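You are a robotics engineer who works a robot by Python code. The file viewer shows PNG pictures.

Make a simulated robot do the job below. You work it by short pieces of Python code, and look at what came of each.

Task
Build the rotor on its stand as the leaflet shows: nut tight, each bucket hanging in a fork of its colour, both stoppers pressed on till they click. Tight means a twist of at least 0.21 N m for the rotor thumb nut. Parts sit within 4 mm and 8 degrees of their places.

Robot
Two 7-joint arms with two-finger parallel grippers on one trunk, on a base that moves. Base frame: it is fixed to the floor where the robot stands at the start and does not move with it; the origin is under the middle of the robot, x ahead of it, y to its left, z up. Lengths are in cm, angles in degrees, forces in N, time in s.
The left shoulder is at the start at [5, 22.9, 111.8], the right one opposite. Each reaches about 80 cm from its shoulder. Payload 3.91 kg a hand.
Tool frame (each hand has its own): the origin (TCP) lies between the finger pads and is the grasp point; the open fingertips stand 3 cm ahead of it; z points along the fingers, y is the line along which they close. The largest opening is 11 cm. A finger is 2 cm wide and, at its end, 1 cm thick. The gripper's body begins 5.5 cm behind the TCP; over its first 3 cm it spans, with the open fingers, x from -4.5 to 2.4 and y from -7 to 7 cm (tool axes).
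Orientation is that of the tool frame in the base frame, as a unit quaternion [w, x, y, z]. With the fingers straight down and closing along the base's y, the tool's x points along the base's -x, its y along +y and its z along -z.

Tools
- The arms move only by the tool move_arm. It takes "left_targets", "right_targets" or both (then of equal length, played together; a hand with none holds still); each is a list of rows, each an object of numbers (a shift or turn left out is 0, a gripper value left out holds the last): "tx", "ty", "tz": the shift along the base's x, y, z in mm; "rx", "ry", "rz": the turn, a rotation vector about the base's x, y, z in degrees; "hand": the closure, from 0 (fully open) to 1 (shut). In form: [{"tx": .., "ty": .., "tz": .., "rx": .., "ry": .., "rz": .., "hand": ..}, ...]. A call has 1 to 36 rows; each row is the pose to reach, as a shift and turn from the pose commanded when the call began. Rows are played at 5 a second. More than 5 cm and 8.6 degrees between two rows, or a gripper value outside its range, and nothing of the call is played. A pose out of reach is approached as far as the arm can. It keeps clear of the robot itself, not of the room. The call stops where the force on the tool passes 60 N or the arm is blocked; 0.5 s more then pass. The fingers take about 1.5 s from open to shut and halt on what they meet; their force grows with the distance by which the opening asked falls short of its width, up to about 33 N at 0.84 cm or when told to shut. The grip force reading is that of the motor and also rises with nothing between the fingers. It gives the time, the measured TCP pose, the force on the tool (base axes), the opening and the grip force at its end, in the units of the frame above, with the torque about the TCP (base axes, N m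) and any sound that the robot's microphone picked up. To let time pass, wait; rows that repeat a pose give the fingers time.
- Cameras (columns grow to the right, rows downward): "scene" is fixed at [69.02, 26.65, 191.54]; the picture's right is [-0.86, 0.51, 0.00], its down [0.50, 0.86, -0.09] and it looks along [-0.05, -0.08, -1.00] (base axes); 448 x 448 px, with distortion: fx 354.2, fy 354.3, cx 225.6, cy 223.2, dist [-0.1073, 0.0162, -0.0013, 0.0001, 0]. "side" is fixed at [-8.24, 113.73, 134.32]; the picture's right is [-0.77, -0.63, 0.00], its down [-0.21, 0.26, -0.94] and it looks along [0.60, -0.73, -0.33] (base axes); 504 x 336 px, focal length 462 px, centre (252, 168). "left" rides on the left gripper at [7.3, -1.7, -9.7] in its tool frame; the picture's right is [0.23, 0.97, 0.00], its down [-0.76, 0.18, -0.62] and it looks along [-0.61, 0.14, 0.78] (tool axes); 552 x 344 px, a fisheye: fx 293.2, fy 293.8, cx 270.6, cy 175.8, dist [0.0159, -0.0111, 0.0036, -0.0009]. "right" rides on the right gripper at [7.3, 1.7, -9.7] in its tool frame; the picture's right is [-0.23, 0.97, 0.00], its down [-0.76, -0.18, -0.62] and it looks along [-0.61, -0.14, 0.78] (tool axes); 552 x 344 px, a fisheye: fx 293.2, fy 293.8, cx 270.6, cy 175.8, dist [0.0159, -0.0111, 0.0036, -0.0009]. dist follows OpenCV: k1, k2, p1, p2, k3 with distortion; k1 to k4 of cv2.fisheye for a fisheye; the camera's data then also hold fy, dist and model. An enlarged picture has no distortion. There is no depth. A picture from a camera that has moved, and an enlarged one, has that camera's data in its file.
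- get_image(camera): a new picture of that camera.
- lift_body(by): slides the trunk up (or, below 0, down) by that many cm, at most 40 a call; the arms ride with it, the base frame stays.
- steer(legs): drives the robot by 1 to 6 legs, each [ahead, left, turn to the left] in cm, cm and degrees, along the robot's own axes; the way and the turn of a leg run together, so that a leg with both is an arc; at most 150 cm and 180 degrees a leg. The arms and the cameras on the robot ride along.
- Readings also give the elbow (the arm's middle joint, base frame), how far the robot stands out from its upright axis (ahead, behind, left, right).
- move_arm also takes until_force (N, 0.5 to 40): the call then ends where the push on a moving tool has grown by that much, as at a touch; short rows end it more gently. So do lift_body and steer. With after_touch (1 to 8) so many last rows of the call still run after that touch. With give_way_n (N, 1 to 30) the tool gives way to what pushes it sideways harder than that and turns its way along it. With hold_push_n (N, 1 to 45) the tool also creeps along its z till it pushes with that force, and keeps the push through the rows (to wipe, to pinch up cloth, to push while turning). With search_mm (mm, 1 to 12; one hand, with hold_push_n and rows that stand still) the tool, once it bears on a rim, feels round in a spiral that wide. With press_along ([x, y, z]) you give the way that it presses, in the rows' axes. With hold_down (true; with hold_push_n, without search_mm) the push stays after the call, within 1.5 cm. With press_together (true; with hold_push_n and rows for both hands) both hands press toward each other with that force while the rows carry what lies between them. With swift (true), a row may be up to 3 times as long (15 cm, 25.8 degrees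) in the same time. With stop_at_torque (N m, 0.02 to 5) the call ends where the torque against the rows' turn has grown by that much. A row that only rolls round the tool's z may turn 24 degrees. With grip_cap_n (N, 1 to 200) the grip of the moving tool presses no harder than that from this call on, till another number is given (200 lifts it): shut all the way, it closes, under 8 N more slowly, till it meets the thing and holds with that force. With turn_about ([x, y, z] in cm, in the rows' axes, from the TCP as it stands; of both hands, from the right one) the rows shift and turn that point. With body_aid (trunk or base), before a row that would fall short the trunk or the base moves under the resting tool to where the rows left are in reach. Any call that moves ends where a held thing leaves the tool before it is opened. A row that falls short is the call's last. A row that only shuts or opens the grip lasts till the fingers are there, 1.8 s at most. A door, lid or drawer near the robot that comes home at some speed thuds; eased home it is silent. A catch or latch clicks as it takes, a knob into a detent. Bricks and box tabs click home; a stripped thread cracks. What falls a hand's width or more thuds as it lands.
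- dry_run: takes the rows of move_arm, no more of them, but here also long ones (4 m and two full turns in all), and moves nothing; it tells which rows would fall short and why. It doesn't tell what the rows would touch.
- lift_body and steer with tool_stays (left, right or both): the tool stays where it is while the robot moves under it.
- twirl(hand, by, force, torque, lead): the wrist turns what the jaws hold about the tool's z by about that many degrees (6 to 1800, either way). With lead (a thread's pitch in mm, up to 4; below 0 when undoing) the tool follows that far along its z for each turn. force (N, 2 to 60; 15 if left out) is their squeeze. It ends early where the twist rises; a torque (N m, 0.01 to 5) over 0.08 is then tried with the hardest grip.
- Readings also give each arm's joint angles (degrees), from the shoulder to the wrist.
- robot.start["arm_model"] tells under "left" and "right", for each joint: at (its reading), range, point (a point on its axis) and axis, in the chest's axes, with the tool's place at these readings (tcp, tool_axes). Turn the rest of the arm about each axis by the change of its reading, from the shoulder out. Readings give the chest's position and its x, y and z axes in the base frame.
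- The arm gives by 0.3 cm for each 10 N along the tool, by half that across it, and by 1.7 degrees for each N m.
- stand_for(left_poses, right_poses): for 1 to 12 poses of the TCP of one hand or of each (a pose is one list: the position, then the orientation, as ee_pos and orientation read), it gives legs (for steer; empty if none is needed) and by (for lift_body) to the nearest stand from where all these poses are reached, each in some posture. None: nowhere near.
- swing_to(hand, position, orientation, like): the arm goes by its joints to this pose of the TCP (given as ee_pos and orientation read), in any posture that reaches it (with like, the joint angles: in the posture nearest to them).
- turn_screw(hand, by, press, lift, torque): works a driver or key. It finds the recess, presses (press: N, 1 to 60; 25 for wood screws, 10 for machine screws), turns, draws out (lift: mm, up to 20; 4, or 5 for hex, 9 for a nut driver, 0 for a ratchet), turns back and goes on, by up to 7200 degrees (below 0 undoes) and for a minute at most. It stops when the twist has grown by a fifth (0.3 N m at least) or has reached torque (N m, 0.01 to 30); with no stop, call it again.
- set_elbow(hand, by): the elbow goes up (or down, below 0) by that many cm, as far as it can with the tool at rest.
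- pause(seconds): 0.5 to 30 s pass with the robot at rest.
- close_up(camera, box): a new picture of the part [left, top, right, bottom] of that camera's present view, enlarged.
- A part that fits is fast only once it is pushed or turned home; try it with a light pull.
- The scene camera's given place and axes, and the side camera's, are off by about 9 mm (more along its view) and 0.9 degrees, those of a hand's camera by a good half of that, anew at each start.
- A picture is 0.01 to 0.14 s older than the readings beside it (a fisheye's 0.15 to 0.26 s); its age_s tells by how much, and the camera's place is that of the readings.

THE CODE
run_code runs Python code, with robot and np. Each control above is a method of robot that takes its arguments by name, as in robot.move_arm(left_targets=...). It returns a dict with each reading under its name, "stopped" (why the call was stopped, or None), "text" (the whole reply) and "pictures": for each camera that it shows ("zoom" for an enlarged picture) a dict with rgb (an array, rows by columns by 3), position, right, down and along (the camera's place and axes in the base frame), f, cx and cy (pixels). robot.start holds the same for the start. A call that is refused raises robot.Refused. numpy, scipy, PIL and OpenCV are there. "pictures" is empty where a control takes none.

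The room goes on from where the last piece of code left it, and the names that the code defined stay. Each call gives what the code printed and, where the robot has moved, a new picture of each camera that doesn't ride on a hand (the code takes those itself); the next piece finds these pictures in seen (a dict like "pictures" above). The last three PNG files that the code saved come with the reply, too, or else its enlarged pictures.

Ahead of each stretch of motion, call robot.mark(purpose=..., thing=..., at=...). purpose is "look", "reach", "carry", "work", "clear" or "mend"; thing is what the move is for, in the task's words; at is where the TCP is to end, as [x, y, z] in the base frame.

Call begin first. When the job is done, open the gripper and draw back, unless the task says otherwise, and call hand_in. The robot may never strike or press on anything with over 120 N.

Request:
begin()

```text
The code runs in /workdir/runs/start0.
time_s: 0.0
left_ee_pos: [30.23, 36.04, 111.94]
left_orientation: [0.0, 0.0, 1.0, 0.0]
left_force: [1.2, 0.3, 0.3]
left_torque: [-0.05, 0.03, 0.01]
left_grip_width: 11.01
left_finger_force: 0.1
left_joint angles: [10.6, 116.6, 13.4, 119.5, 125.1, -96.7, 32.3]
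left_elbow: [4.17, 50.36, 126.0]
right_ee_pos: [35.36, -1.03, 112.21]
right_orientation: [0.001, 0.0, 1.0, 0.0]
right_force: [-0.3, -0.8, 0.4]
right_torque: [0.06, 0.01, 0.02]
right_grip_width: 11.05
right_finger_force: 0.0
right_joint angles: [107.6, 15.9, -73.1, 100.7, -68.3, 107.2, -89.2]
right_elbow: [33.84, -29.45, 121.54]
trunk travel left (down, up): [-33.8, 16.5]
robot x, y, heading: [0.33, 0.1, -0.1]
stands out: [40.8, 29.5, 57.8, 35.4]
chest position: [0.11, 0.02, 111.84]
chest axes: [[1.0, 0.0, 0.0], [0.0, 1.0, 0.0], [0.0, 0.0, 1.0]]
at 0 s; pictures: scene, side
```

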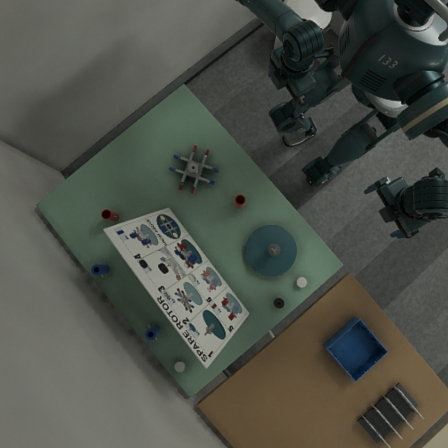

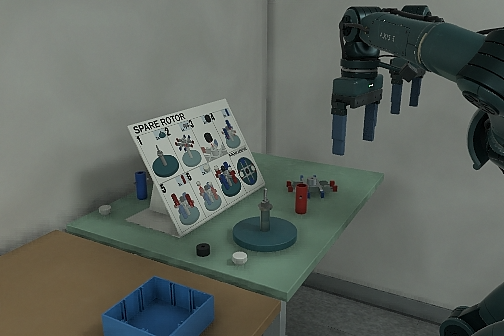

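```python
from PIL import Image
import cv2, json
def save(p,name):
    Image.fromarray(np.asarray(p['rgb']).astype(np.uint8)).save(name)
print(robot.start.keys())
r=robot.close_up(camera='side',box=[115,90,275,240]); print(r['text']); z=r['pictures']['zoom']; print({k:v for k,v in z.items() if k!='rgb'}, z['rgb'].shape)
save(z,'a.png')
r=robot.close_up(camera='scene',box=[95,200,265,370]); z=r['pictures']['zoom']; print({k:v for k,v in z.items() if k!='rgb'}, z['rgb'].shape)
save(z,'b.png')
print(robot.start['arm_model'])
```

```text
dict_keys(['stopped', 'text', 'time_s', 'left_ee_pos', 'left_orientation', 'left_force', 'left_torque', 'left_grip_width', 'left_finger_force', 'left_joint angles', 'left_elbow', 'right_ee_pos', 'right_orientation', 'right_force', 'right_torque', 'right_grip_width', 'right_finger_force', 'right_joint angles', 'right_elbow', 'trunk travel left (down, up)', 'robot x, y, heading', 'stands out', 'chest position', 'chest axes', 'pictures', 'arm_model'])
2.24 times; it has an f, cx and cy of its own
{'position': array([ -8.24, 113.73, 134.32]), 'right': array([-0.7737, -0.6335,  0.    ]), 'down': array([-0.2094,  0.2558, -0.9438]), 'along': array([ 0.5979, -0.7302, -0.3306]), 'f': 1033.9, 'cx': 379.7, 'cy': 174.7, 'age_s': 0.031} (336, 504, 3)
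{'position': array([ 69.02,  26.65, 191.54]), 'right': array([-0.8625,  0.506 ,  0.    ]), 'down': array([ 0.5039,  0.859 , -0.0907]), 'along': array([-0.0459, -0.0782, -0.9959]), 'f': 902.8, 'cx': 345.1, 'cy': 59.8, 'age_s': 0.02} (448, 448, 3)
{'left': {'at': [10.59, 116.55, 13.37, 119.47, 125.07, -96.69, 32.28], 'range': [[-66.0, 170.0], [-23.0, 147.0], [-147.0, 147.0], [2.0, 144.0], [-164.0, 164.0], [-115.0, 115.0], [-172.0, 172.0]], 'point': [[5.0, 16.46, 0.0], [5.0, 22.9, 0.0], [4.24, 31.22, 4.09], [4.29, 50.42, 14.39], [13.11, 46.79, 16.65], [30.25, 35.98, 19.02], [30.25, 35.98, 13.52]], 'axis': [[0.0, -1.0, 0.0], [0.983, 0.0, 0.1838], [0.0822, -0.8945, -0.4394], [0.3873, 0.4349, -0.8129], [-0.8399, 0.5301, -0.1166], [-0.5337, -0.8456, 0.0001], [0.0, 0.0001, 1.0]], 'slides': [False, False, False, False, False, False, False], 'tcp': [30.25, 35.97, 0.02], 'tool_axes': [[-1.0, -0.0003, 0.0], [-0.0003, 1.0, -0.0001], [0.0, -0.0001, -1.0]]}, 'right': {'at': [107.65, 15.85, -73.1, 100.73, -68.33, 107.17, -89.22], 'range': [[-66.0, 170.0], [-23.0, 147.0], [-147.0, 147.0], [2.0, 144.0], [-164.0, 164.0], [-115.0, 115.0], [-172.0, 172.0]], 'point': [[5.0, -16.46, 0.0], [5.0, -22.9, 0.0], [13.53, -25.44, 2.71], [33.74, -29.53, 9.75], [35.48, -20.55, 13.3], [35.22, -1.06, 19.33], [35.22, -1.06, 13.83]], 'axis': [[0.0, -1.0, 0.0], [0.3032, 0.0, -0.9529], [0.9167, -0.2731, 0.2917], [-0.3658, -0.2797, 0.8877], [-0.0126, 0.9552, 0.2958], [-0.9999, -0.0131, -0.0002], [0.0002, 0.0006, -1.0]], 'slides': [False, False, False, False, False, False, False], 'tcp': [35.23, -1.05, 0.33], 'tool_axes': [[-1.0, 0.0006, -0.0002], [0.0006, 1.0, 0.0006], [0.0002, 0.0006, -1.0]]}}
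at 0 s; pictures: a.png, b.png
```

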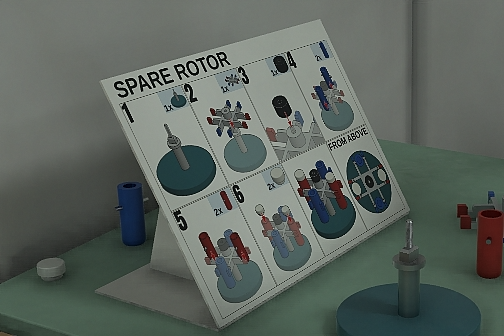

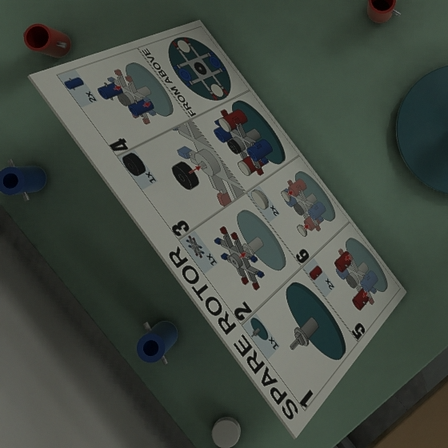

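```python
def proj(p,X):
    X=np.asarray(X,float)-p['position']
    d=X@p['along']
    return np.stack([p['f']*(X@p['right'])/d+p['cx'], p['f']*(X@p['down'])/d+p['cy']],-1)
def ray(p,u,v):
    d=p['along']+p['right']*(u-p['cx'])/p['f']+p['down']*(v-p['cy'])/p['f']
    return d/np.linalg.norm(d)
def onz(p,u,v,z):
    d=ray(p,u,v); return p['position']+d*(z-p['position'][2])/d[2]
def tri(obs):
    A=np.zeros((3,3));b=np.zeros(3)
    for p,u,v in obs:
        d=ray(p,u,v);M=np.eye(3)-np.outer(d,d);A+=M;b+=M@p['position']
    X=np.linalg.solve(A,b)
    return X,[float(np.linalg.norm(np.cross(X-p['position'],ray(p,u,v)))) for p,u,v in obs]
def zoom(cam,box):
    return robot.close_up(camera=cam,box=[int(x) for x in box])['pictures']['zoom']
def mosaic(cam,box,f,tile):
    # returns a virtual undistorted camera of focal f
    ts=[]
    W,H=(448,448) if cam=='scene' else ((504,336) if cam=='side' else (552,344))
    tw,th=tile
    xs=np.linspace(box[0],max(box[0],box[2]-tw),max(1,int(np.ceil((box[2]-box[0]-tw)/(tw*0.85)))+1))
    ys=np.linspace(box[1],max(box[1],box[3]-th),max(1,int(np.ceil((box[3]-box[1]-th)/(th*0.85)))+1))
    for x in xs:
        for y in ys:
            ts.append(zoom(cam,[x,y,min(W,x+tw),min(H,y+th)]))
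    p0=ts[0]
    lo=np.min([[-t['cx']/t['f'],-t['cy']/t['f']] for t in ts],0); hi=np.max([[(W-t['cx'])/t['f'],(H-t['cy'])/t['f']] for t in ts],0)
    w,h=((hi-lo)*f).astype(int)
    P=dict(position=p0['position'],right=p0['right'],down=p0['down'],along=p0['along'],f=f,cx=-lo[0]*f,cy=-lo[1]*f)
    acc=np.zeros((h,w,3));n=np.zeros((h,w,1))
    for t in ts:
        s=f/t['f']
        M=np.array([[s,0,P['cx']-s*t['cx']],[0,s,P['cy']-s*t['cy']]])
        m=np.zeros((H,W),np.float32);m[3:-3,3:-3]=1
        mm=cv2.warpAffine(m,M,(w,h))[...,None]
        acc+=cv2.warpAffine(t['rgb'].astype(np.float32),M,(w,h),flags=cv2.INTER_CUBIC)*mm;n+=mm
    P['rgb']=np.clip(acc/np.maximum(n,1e-3),0,255).astype(np.uint8)
    return P
S=mosaic('side',[60,90,390,305],462*6,(84,56))
T=mosaic('scene',[30,80,350,405],354*6,(74,74))
print(S['rgb'].shape,T['rgb'].shape)
def br(a,g=1.5): return np.clip(a.astype(float)*g,0,255).astype(np.uint8)
Image.fromarray(br(S['rgb'])).save('S.png');Image.fromarray(br(T['rgb'])).save('T.png')
```

```text
(1291, 1981, 3) (2077, 2040, 3)
at 0 s; pictures: S.png
```

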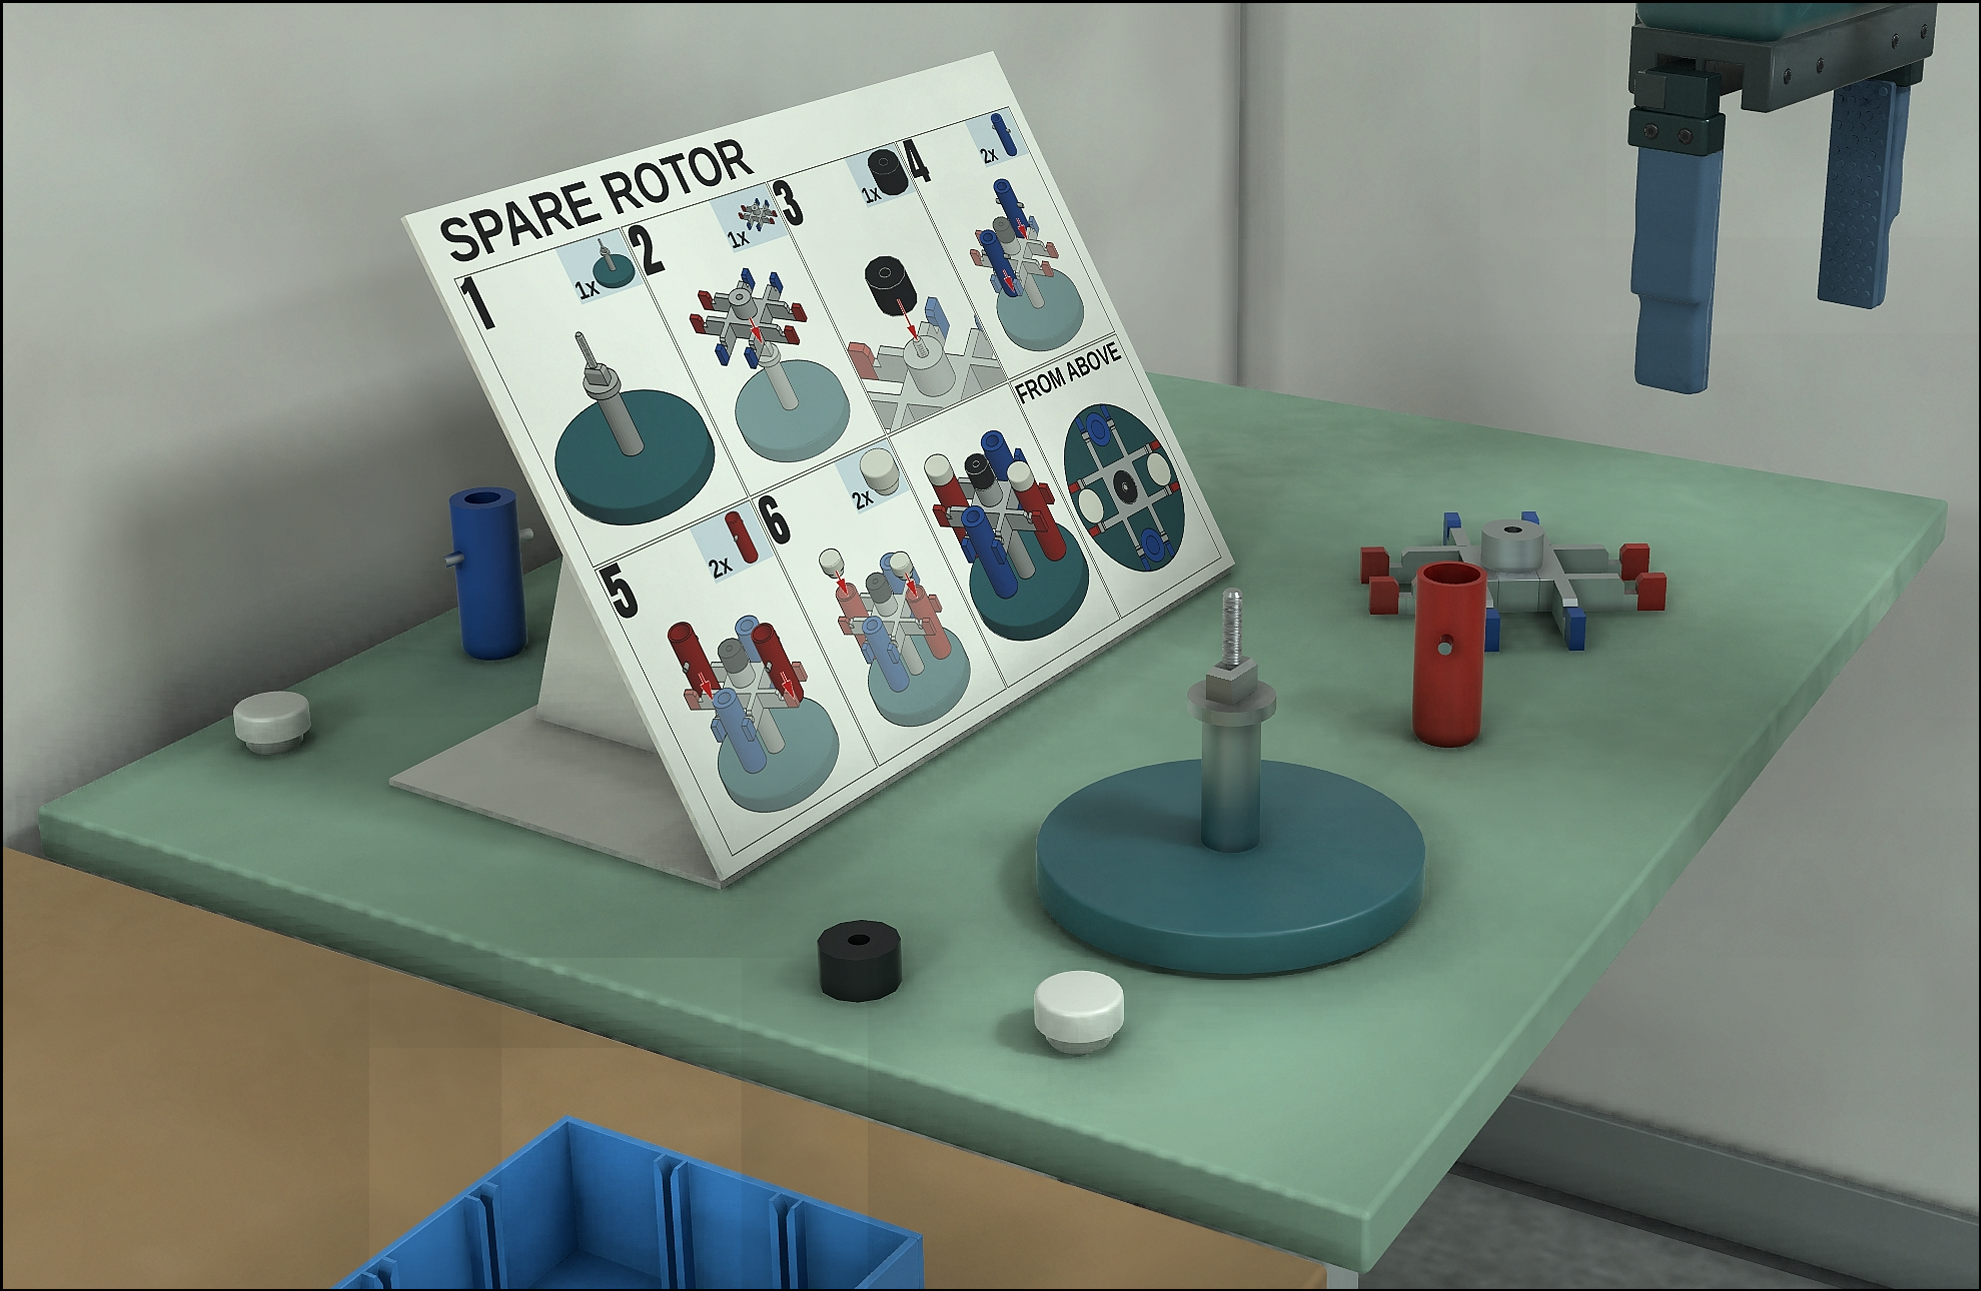

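```python
src=np.float32([[410,216],[993,52],[1235,566],[727,880]])
dst=np.float32([[0,0],[1600,0],[1600,1100],[0,1100]])
Image.fromarray(cv2.warpPerspective(br(S['rgb']),cv2.getPerspectiveTransform(src,dst),(1600,1100),flags=cv2.INTER_CUBIC)).save('leaf.png')
Image.fromarray(br(T['rgb'],1.8)[400:1600,800:2000]).save('T1.png')
Image.fromarray(br(T['rgb'],1.8)[700:2077,0:1400]).save('T2.png')
```

```text
at 0 s; pictures: leaf.png, T1.png, T2.png
```

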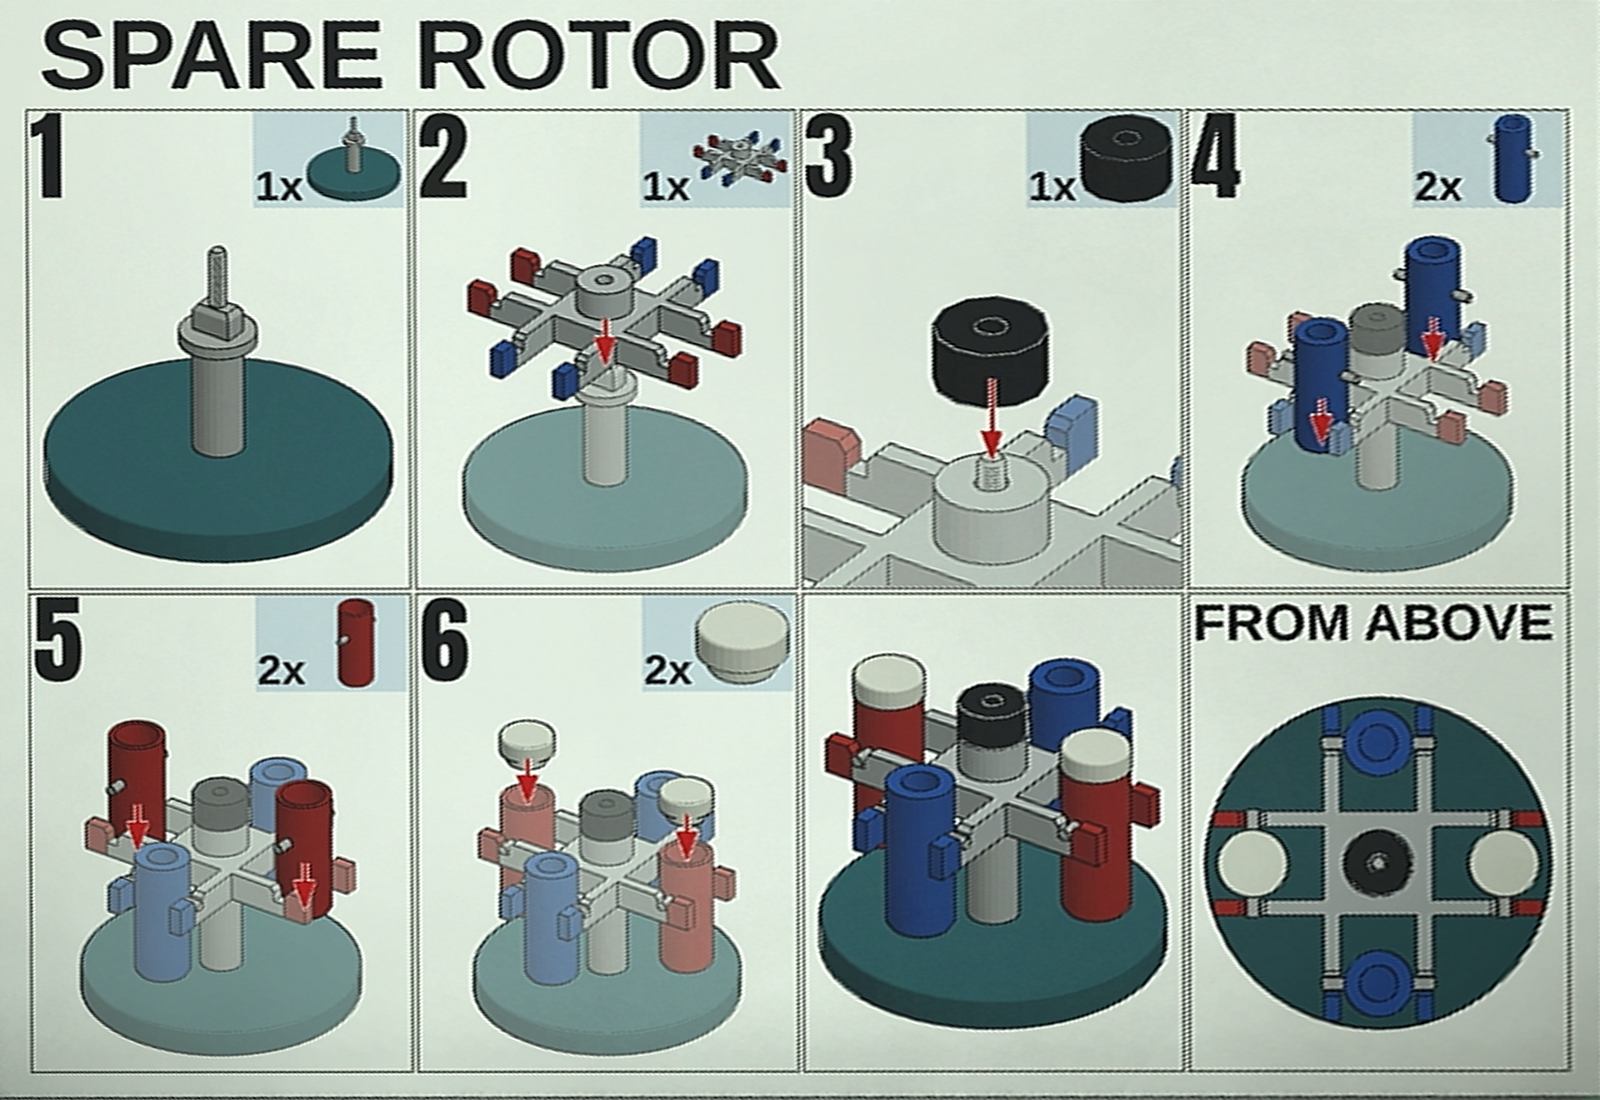

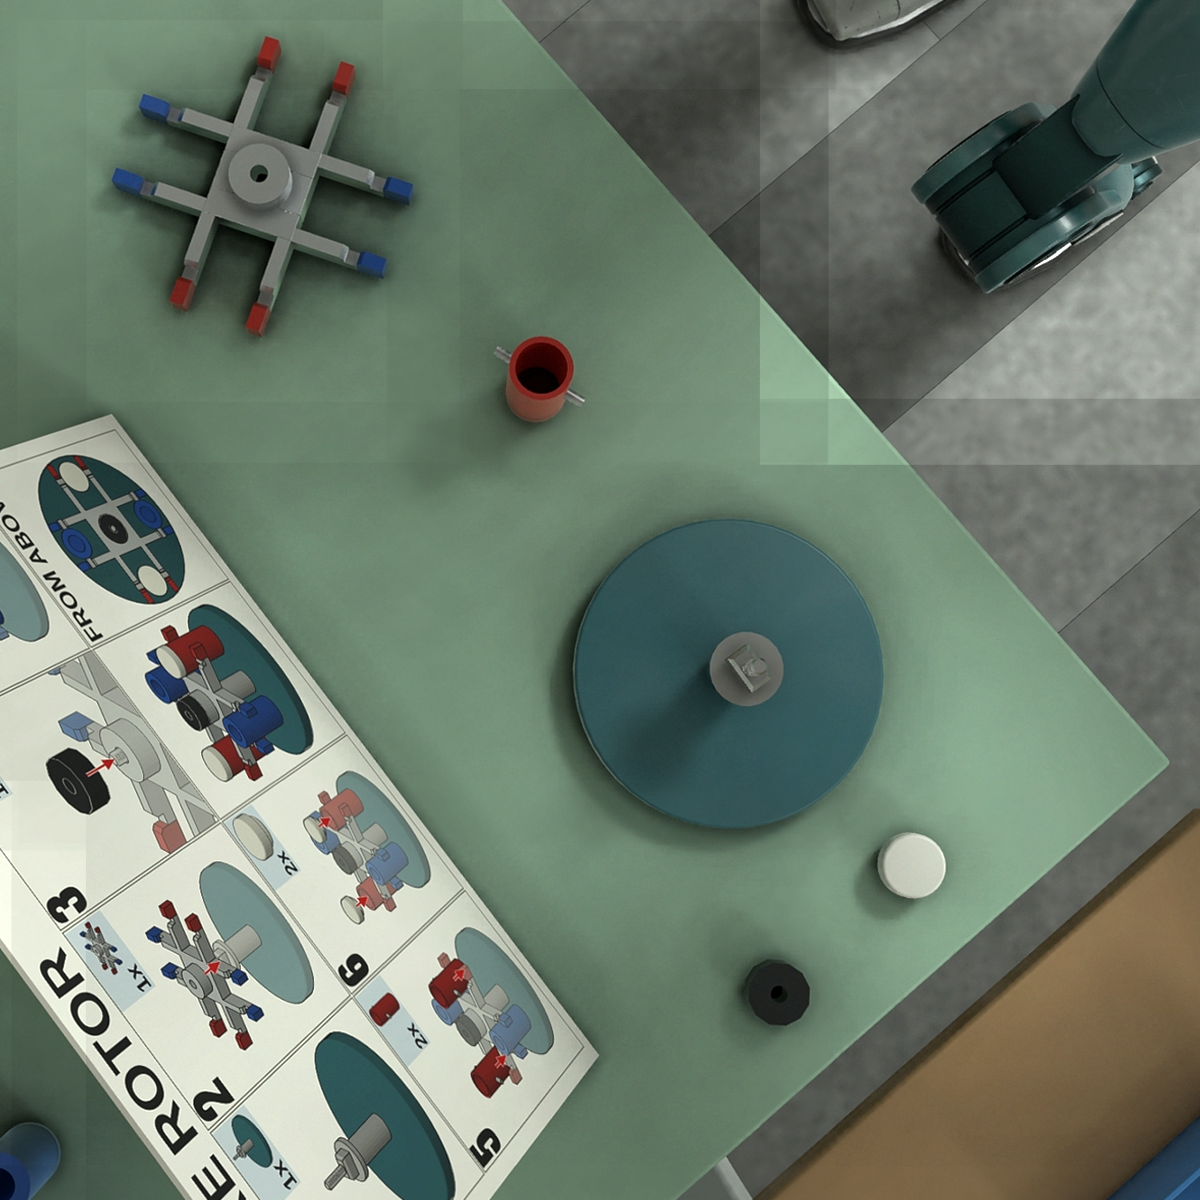

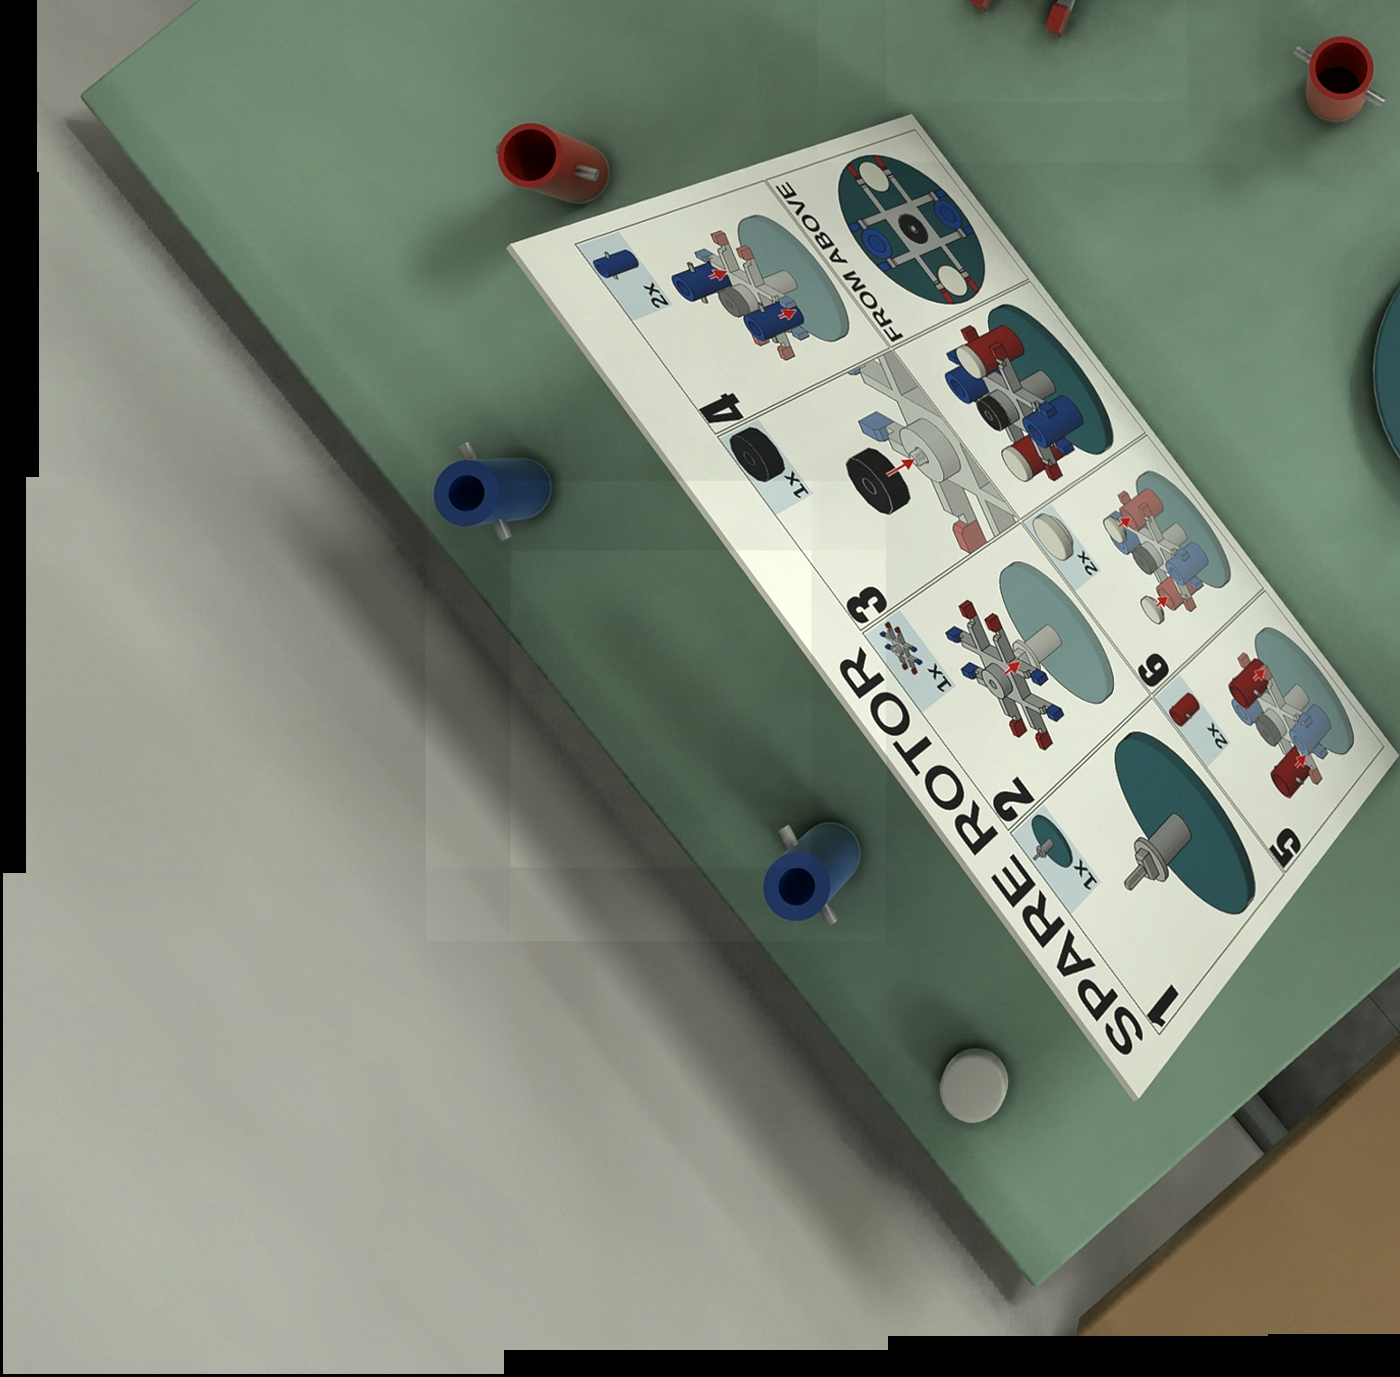

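```python
t1=lambda u,v:(u+800,v+400); t2=lambda u,v:(u,v+700)
pts={'tabNL':((1367,1215),t1(1168,762)),'tabFL':((40,810),t2(1037,1285)),
'lfTL':((408,216),t2(1139,1098)),'lfTR':((993,52),t2(511,243)),'lfBL':((727,880),t1(598,1055)),'lfBR':((1235,566),t1(112,415)),
'nut':((859,939),t1(779,993)),'st1':((1079,990),t1(914,865)),'st2':((271,704),t2(972,1089)),'red1':((1451,573),t1(541,368)),
'hub':((1513,529),t1(259,174)),'blue1':((483,497),t2(797,886)),'tip':((1233,590),t1(757,667))}
for k,(a,b) in pts.items():
    X,e=tri([(S,*a),(T,*b)]);print(k,X.round(2),np.round(e,2))
for h in ['left','right']:
    p=robot.get_image(camera=h)['pictures'][h]; print({k:v for k,v in p.items() if k!='rgb'})
    Image.fromarray(cv2.resize(br(p['rgb'],1.3),None,fx=2,fy=2)).save(h+'.png')
z=zoom('scene',[258,235,288,265]);Image.fromarray(cv2.resize(br(z['rgb'],1.8),None,fx=2,fy=2,interpolation=cv2.INTER_CUBIC)).save('a.png')
```

```text
tabNL [37.59 47.76 79.46] [0.9 0.9]
tabFL [100.81  59.22  79.36] [0.37 0.37]
lfTL [ 86.23  47.31 106.46] [0.32 0.32]
lfTR [ 91.35   5.92 106.48] [0.24 0.24]
lfBL [71.32 45.55 80.1 ] [0.64 0.64]
lfBR [76.53  4.13 80.22] [0.55 0.55]
nut [61.74 47.34 81.43] [0.64 0.64]
st1 [52.36 45.25 81.64] [0.73 0.73]
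st2 [98.29 48.78 81.58] [0.36 0.36]
red1 [56.47 14.27 87.85] [0.67 0.67]
hub [63.42 -2.36 83.5 ] [0.65 0.65]
blue1 [99.22 35.23 87.76] [0.3 0.3]
tip [55.51 31.92 92.77] [0.72 0.72]
{'position': array([ 22.89,  34.26, 121.62]), 'right': array([-0.2274,  0.9738,  0.0022]), 'down': array([0.7606, 0.1763, 0.6248]), 'along': array([ 0.6081,  0.1438, -0.7808]), 'f': 293.2, 'cx': 270.6, 'cy': 175.8, 'fy': 293.8, 'dist': array([ 0.0159, -0.0111,  0.0036, -0.0009]), 'model': 'fisheye', 'age_s': 0.22}
{'position': array([ 27.89,   0.73, 121.74]), 'right': array([0.2282, 0.9736, 0.001 ]), 'down': array([ 0.7613, -0.1791,  0.6231]), 'along': array([ 0.6068, -0.1414, -0.7822]), 'f': 293.2, 'cx': 270.6, 'cy': 175.8, 'fy': 293.8, 'dist': array([ 0.0159, -0.0111,  0.0036, -0.0009]), 'model': 'fisheye', 'age_s': 0.186}
at 0 s; pictures: left.png, right.png, a.png
```

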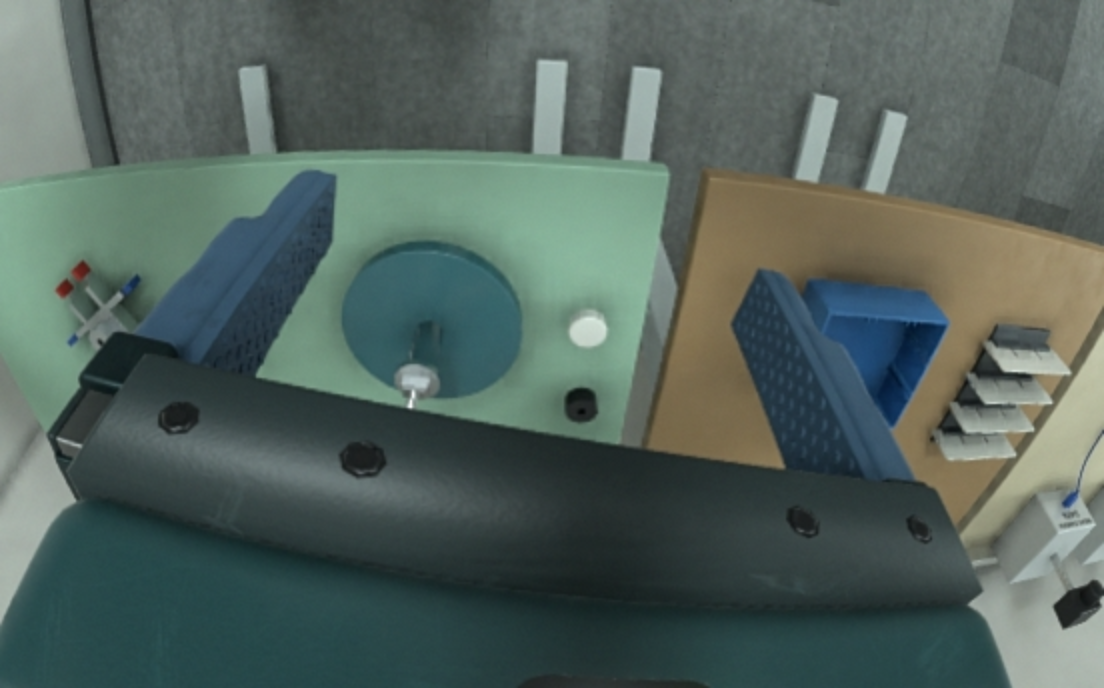

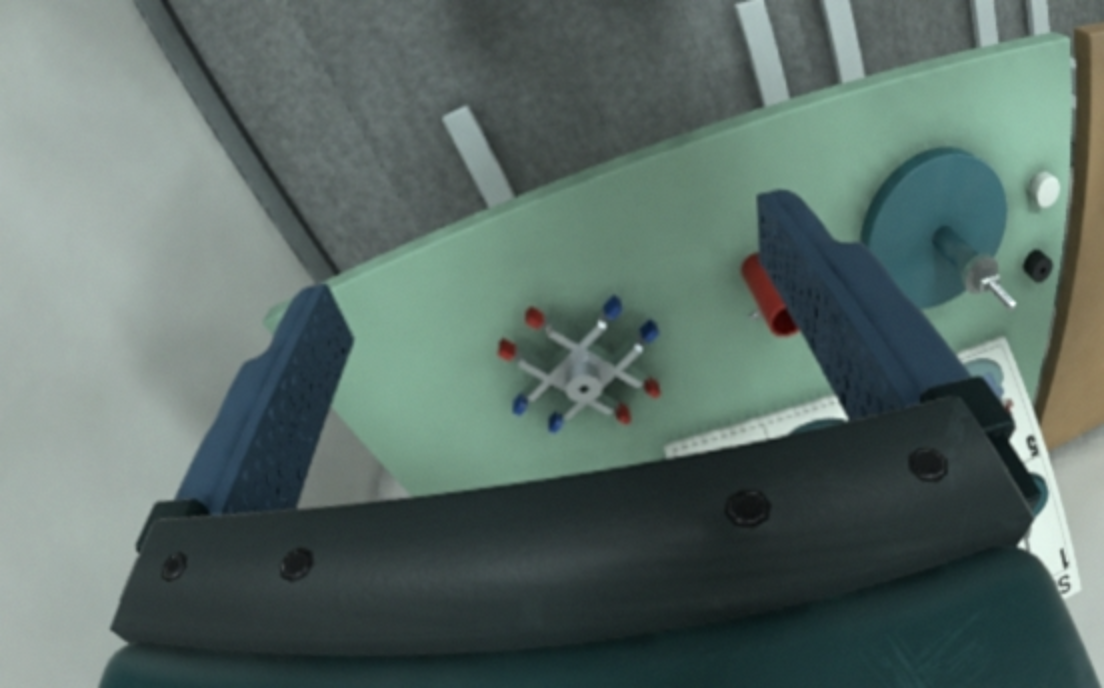

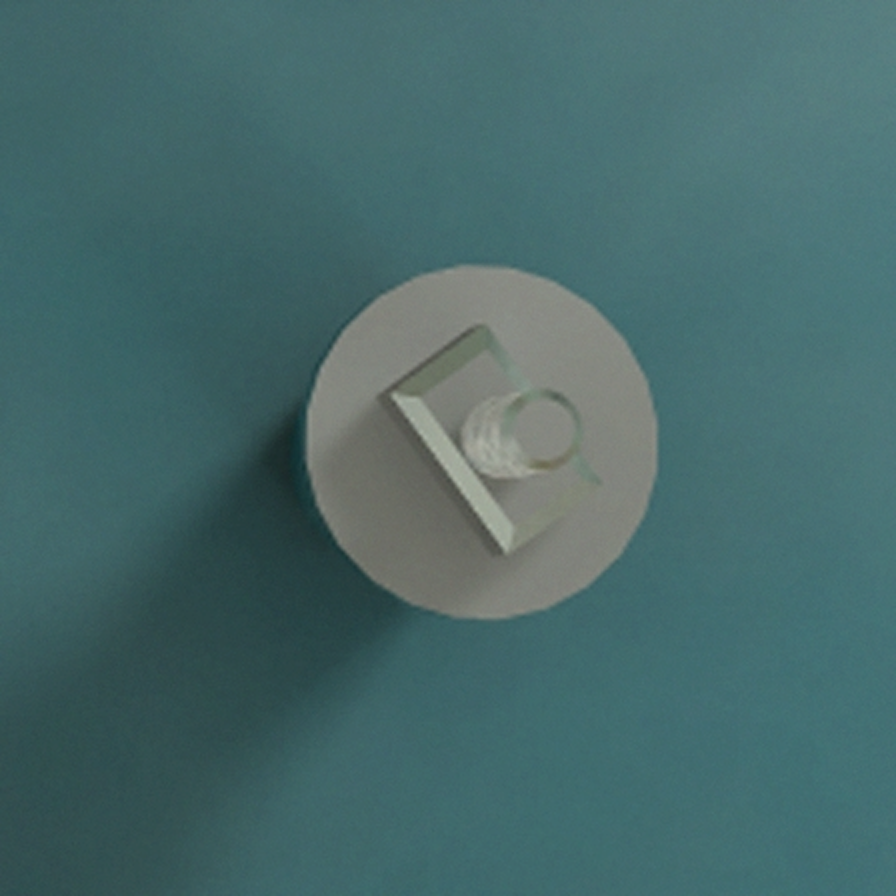

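```python
TA=mosaic('scene',[0,0,448,448],354*3,(150,150))
Image.fromarray(br(TA['rgb'],1.9)).save('TA.png')
SA=mosaic('side',[0,0,504,336],462*3,(168,112))
Image.fromarray(br(SA['rgb'],1.6)).save('SA.png')
L=Image.open('leaf.png').crop((120,200,760,480)).resize((1600,700),Image.BICUBIC);L.save('a.png')
print(TA['rgb'].shape,SA['rgb'].shape)
for pos in [[99.2,35.2,87],[104,10,87],[93,-6,87],[98.3,48.8,83]]:
    for h in ['left','right']:
        try:
            r=robot.stand_for(**{h+'_poses':[pos+[0,0,1,0]]}); print(pos,h,r['text'])
        except Exception as e: print(e)
```

```text
(1475, 1479, 3) (1008, 1513, 3)
[99.2, 35.2, 87] left legs: [[22.5, 15.0, 0.0], [0.0, 0.0, -60.0]]
by: -20.0
[99.2, 35.2, 87] right legs: [[22.5, 15.0, 0.0], [0.0, 0.0, 90.0]]
by: 0.0
[104, 10, 87] left legs: [[30.0, 0.0, 0.0], [0.0, 0.0, -90.0]]
by: -20.0
[104, 10, 87] right legs: None
by: None
[93, -6, 87] left legs: [[22.5, -7.5, 0.0], [0.0, 0.0, -60.0]]
by: 0.0
[93, -6, 87] right legs: [[22.5, 0.0, 0.0], [0.0, 0.0, 60.0]]
by: 0.0
[98.3, 48.8, 83] left legs: None
by: None
[98.3, 48.8, 83] right legs: None
by: None
at 0 s; pictures: scene, side, TA.png, SA.png, a.png
```

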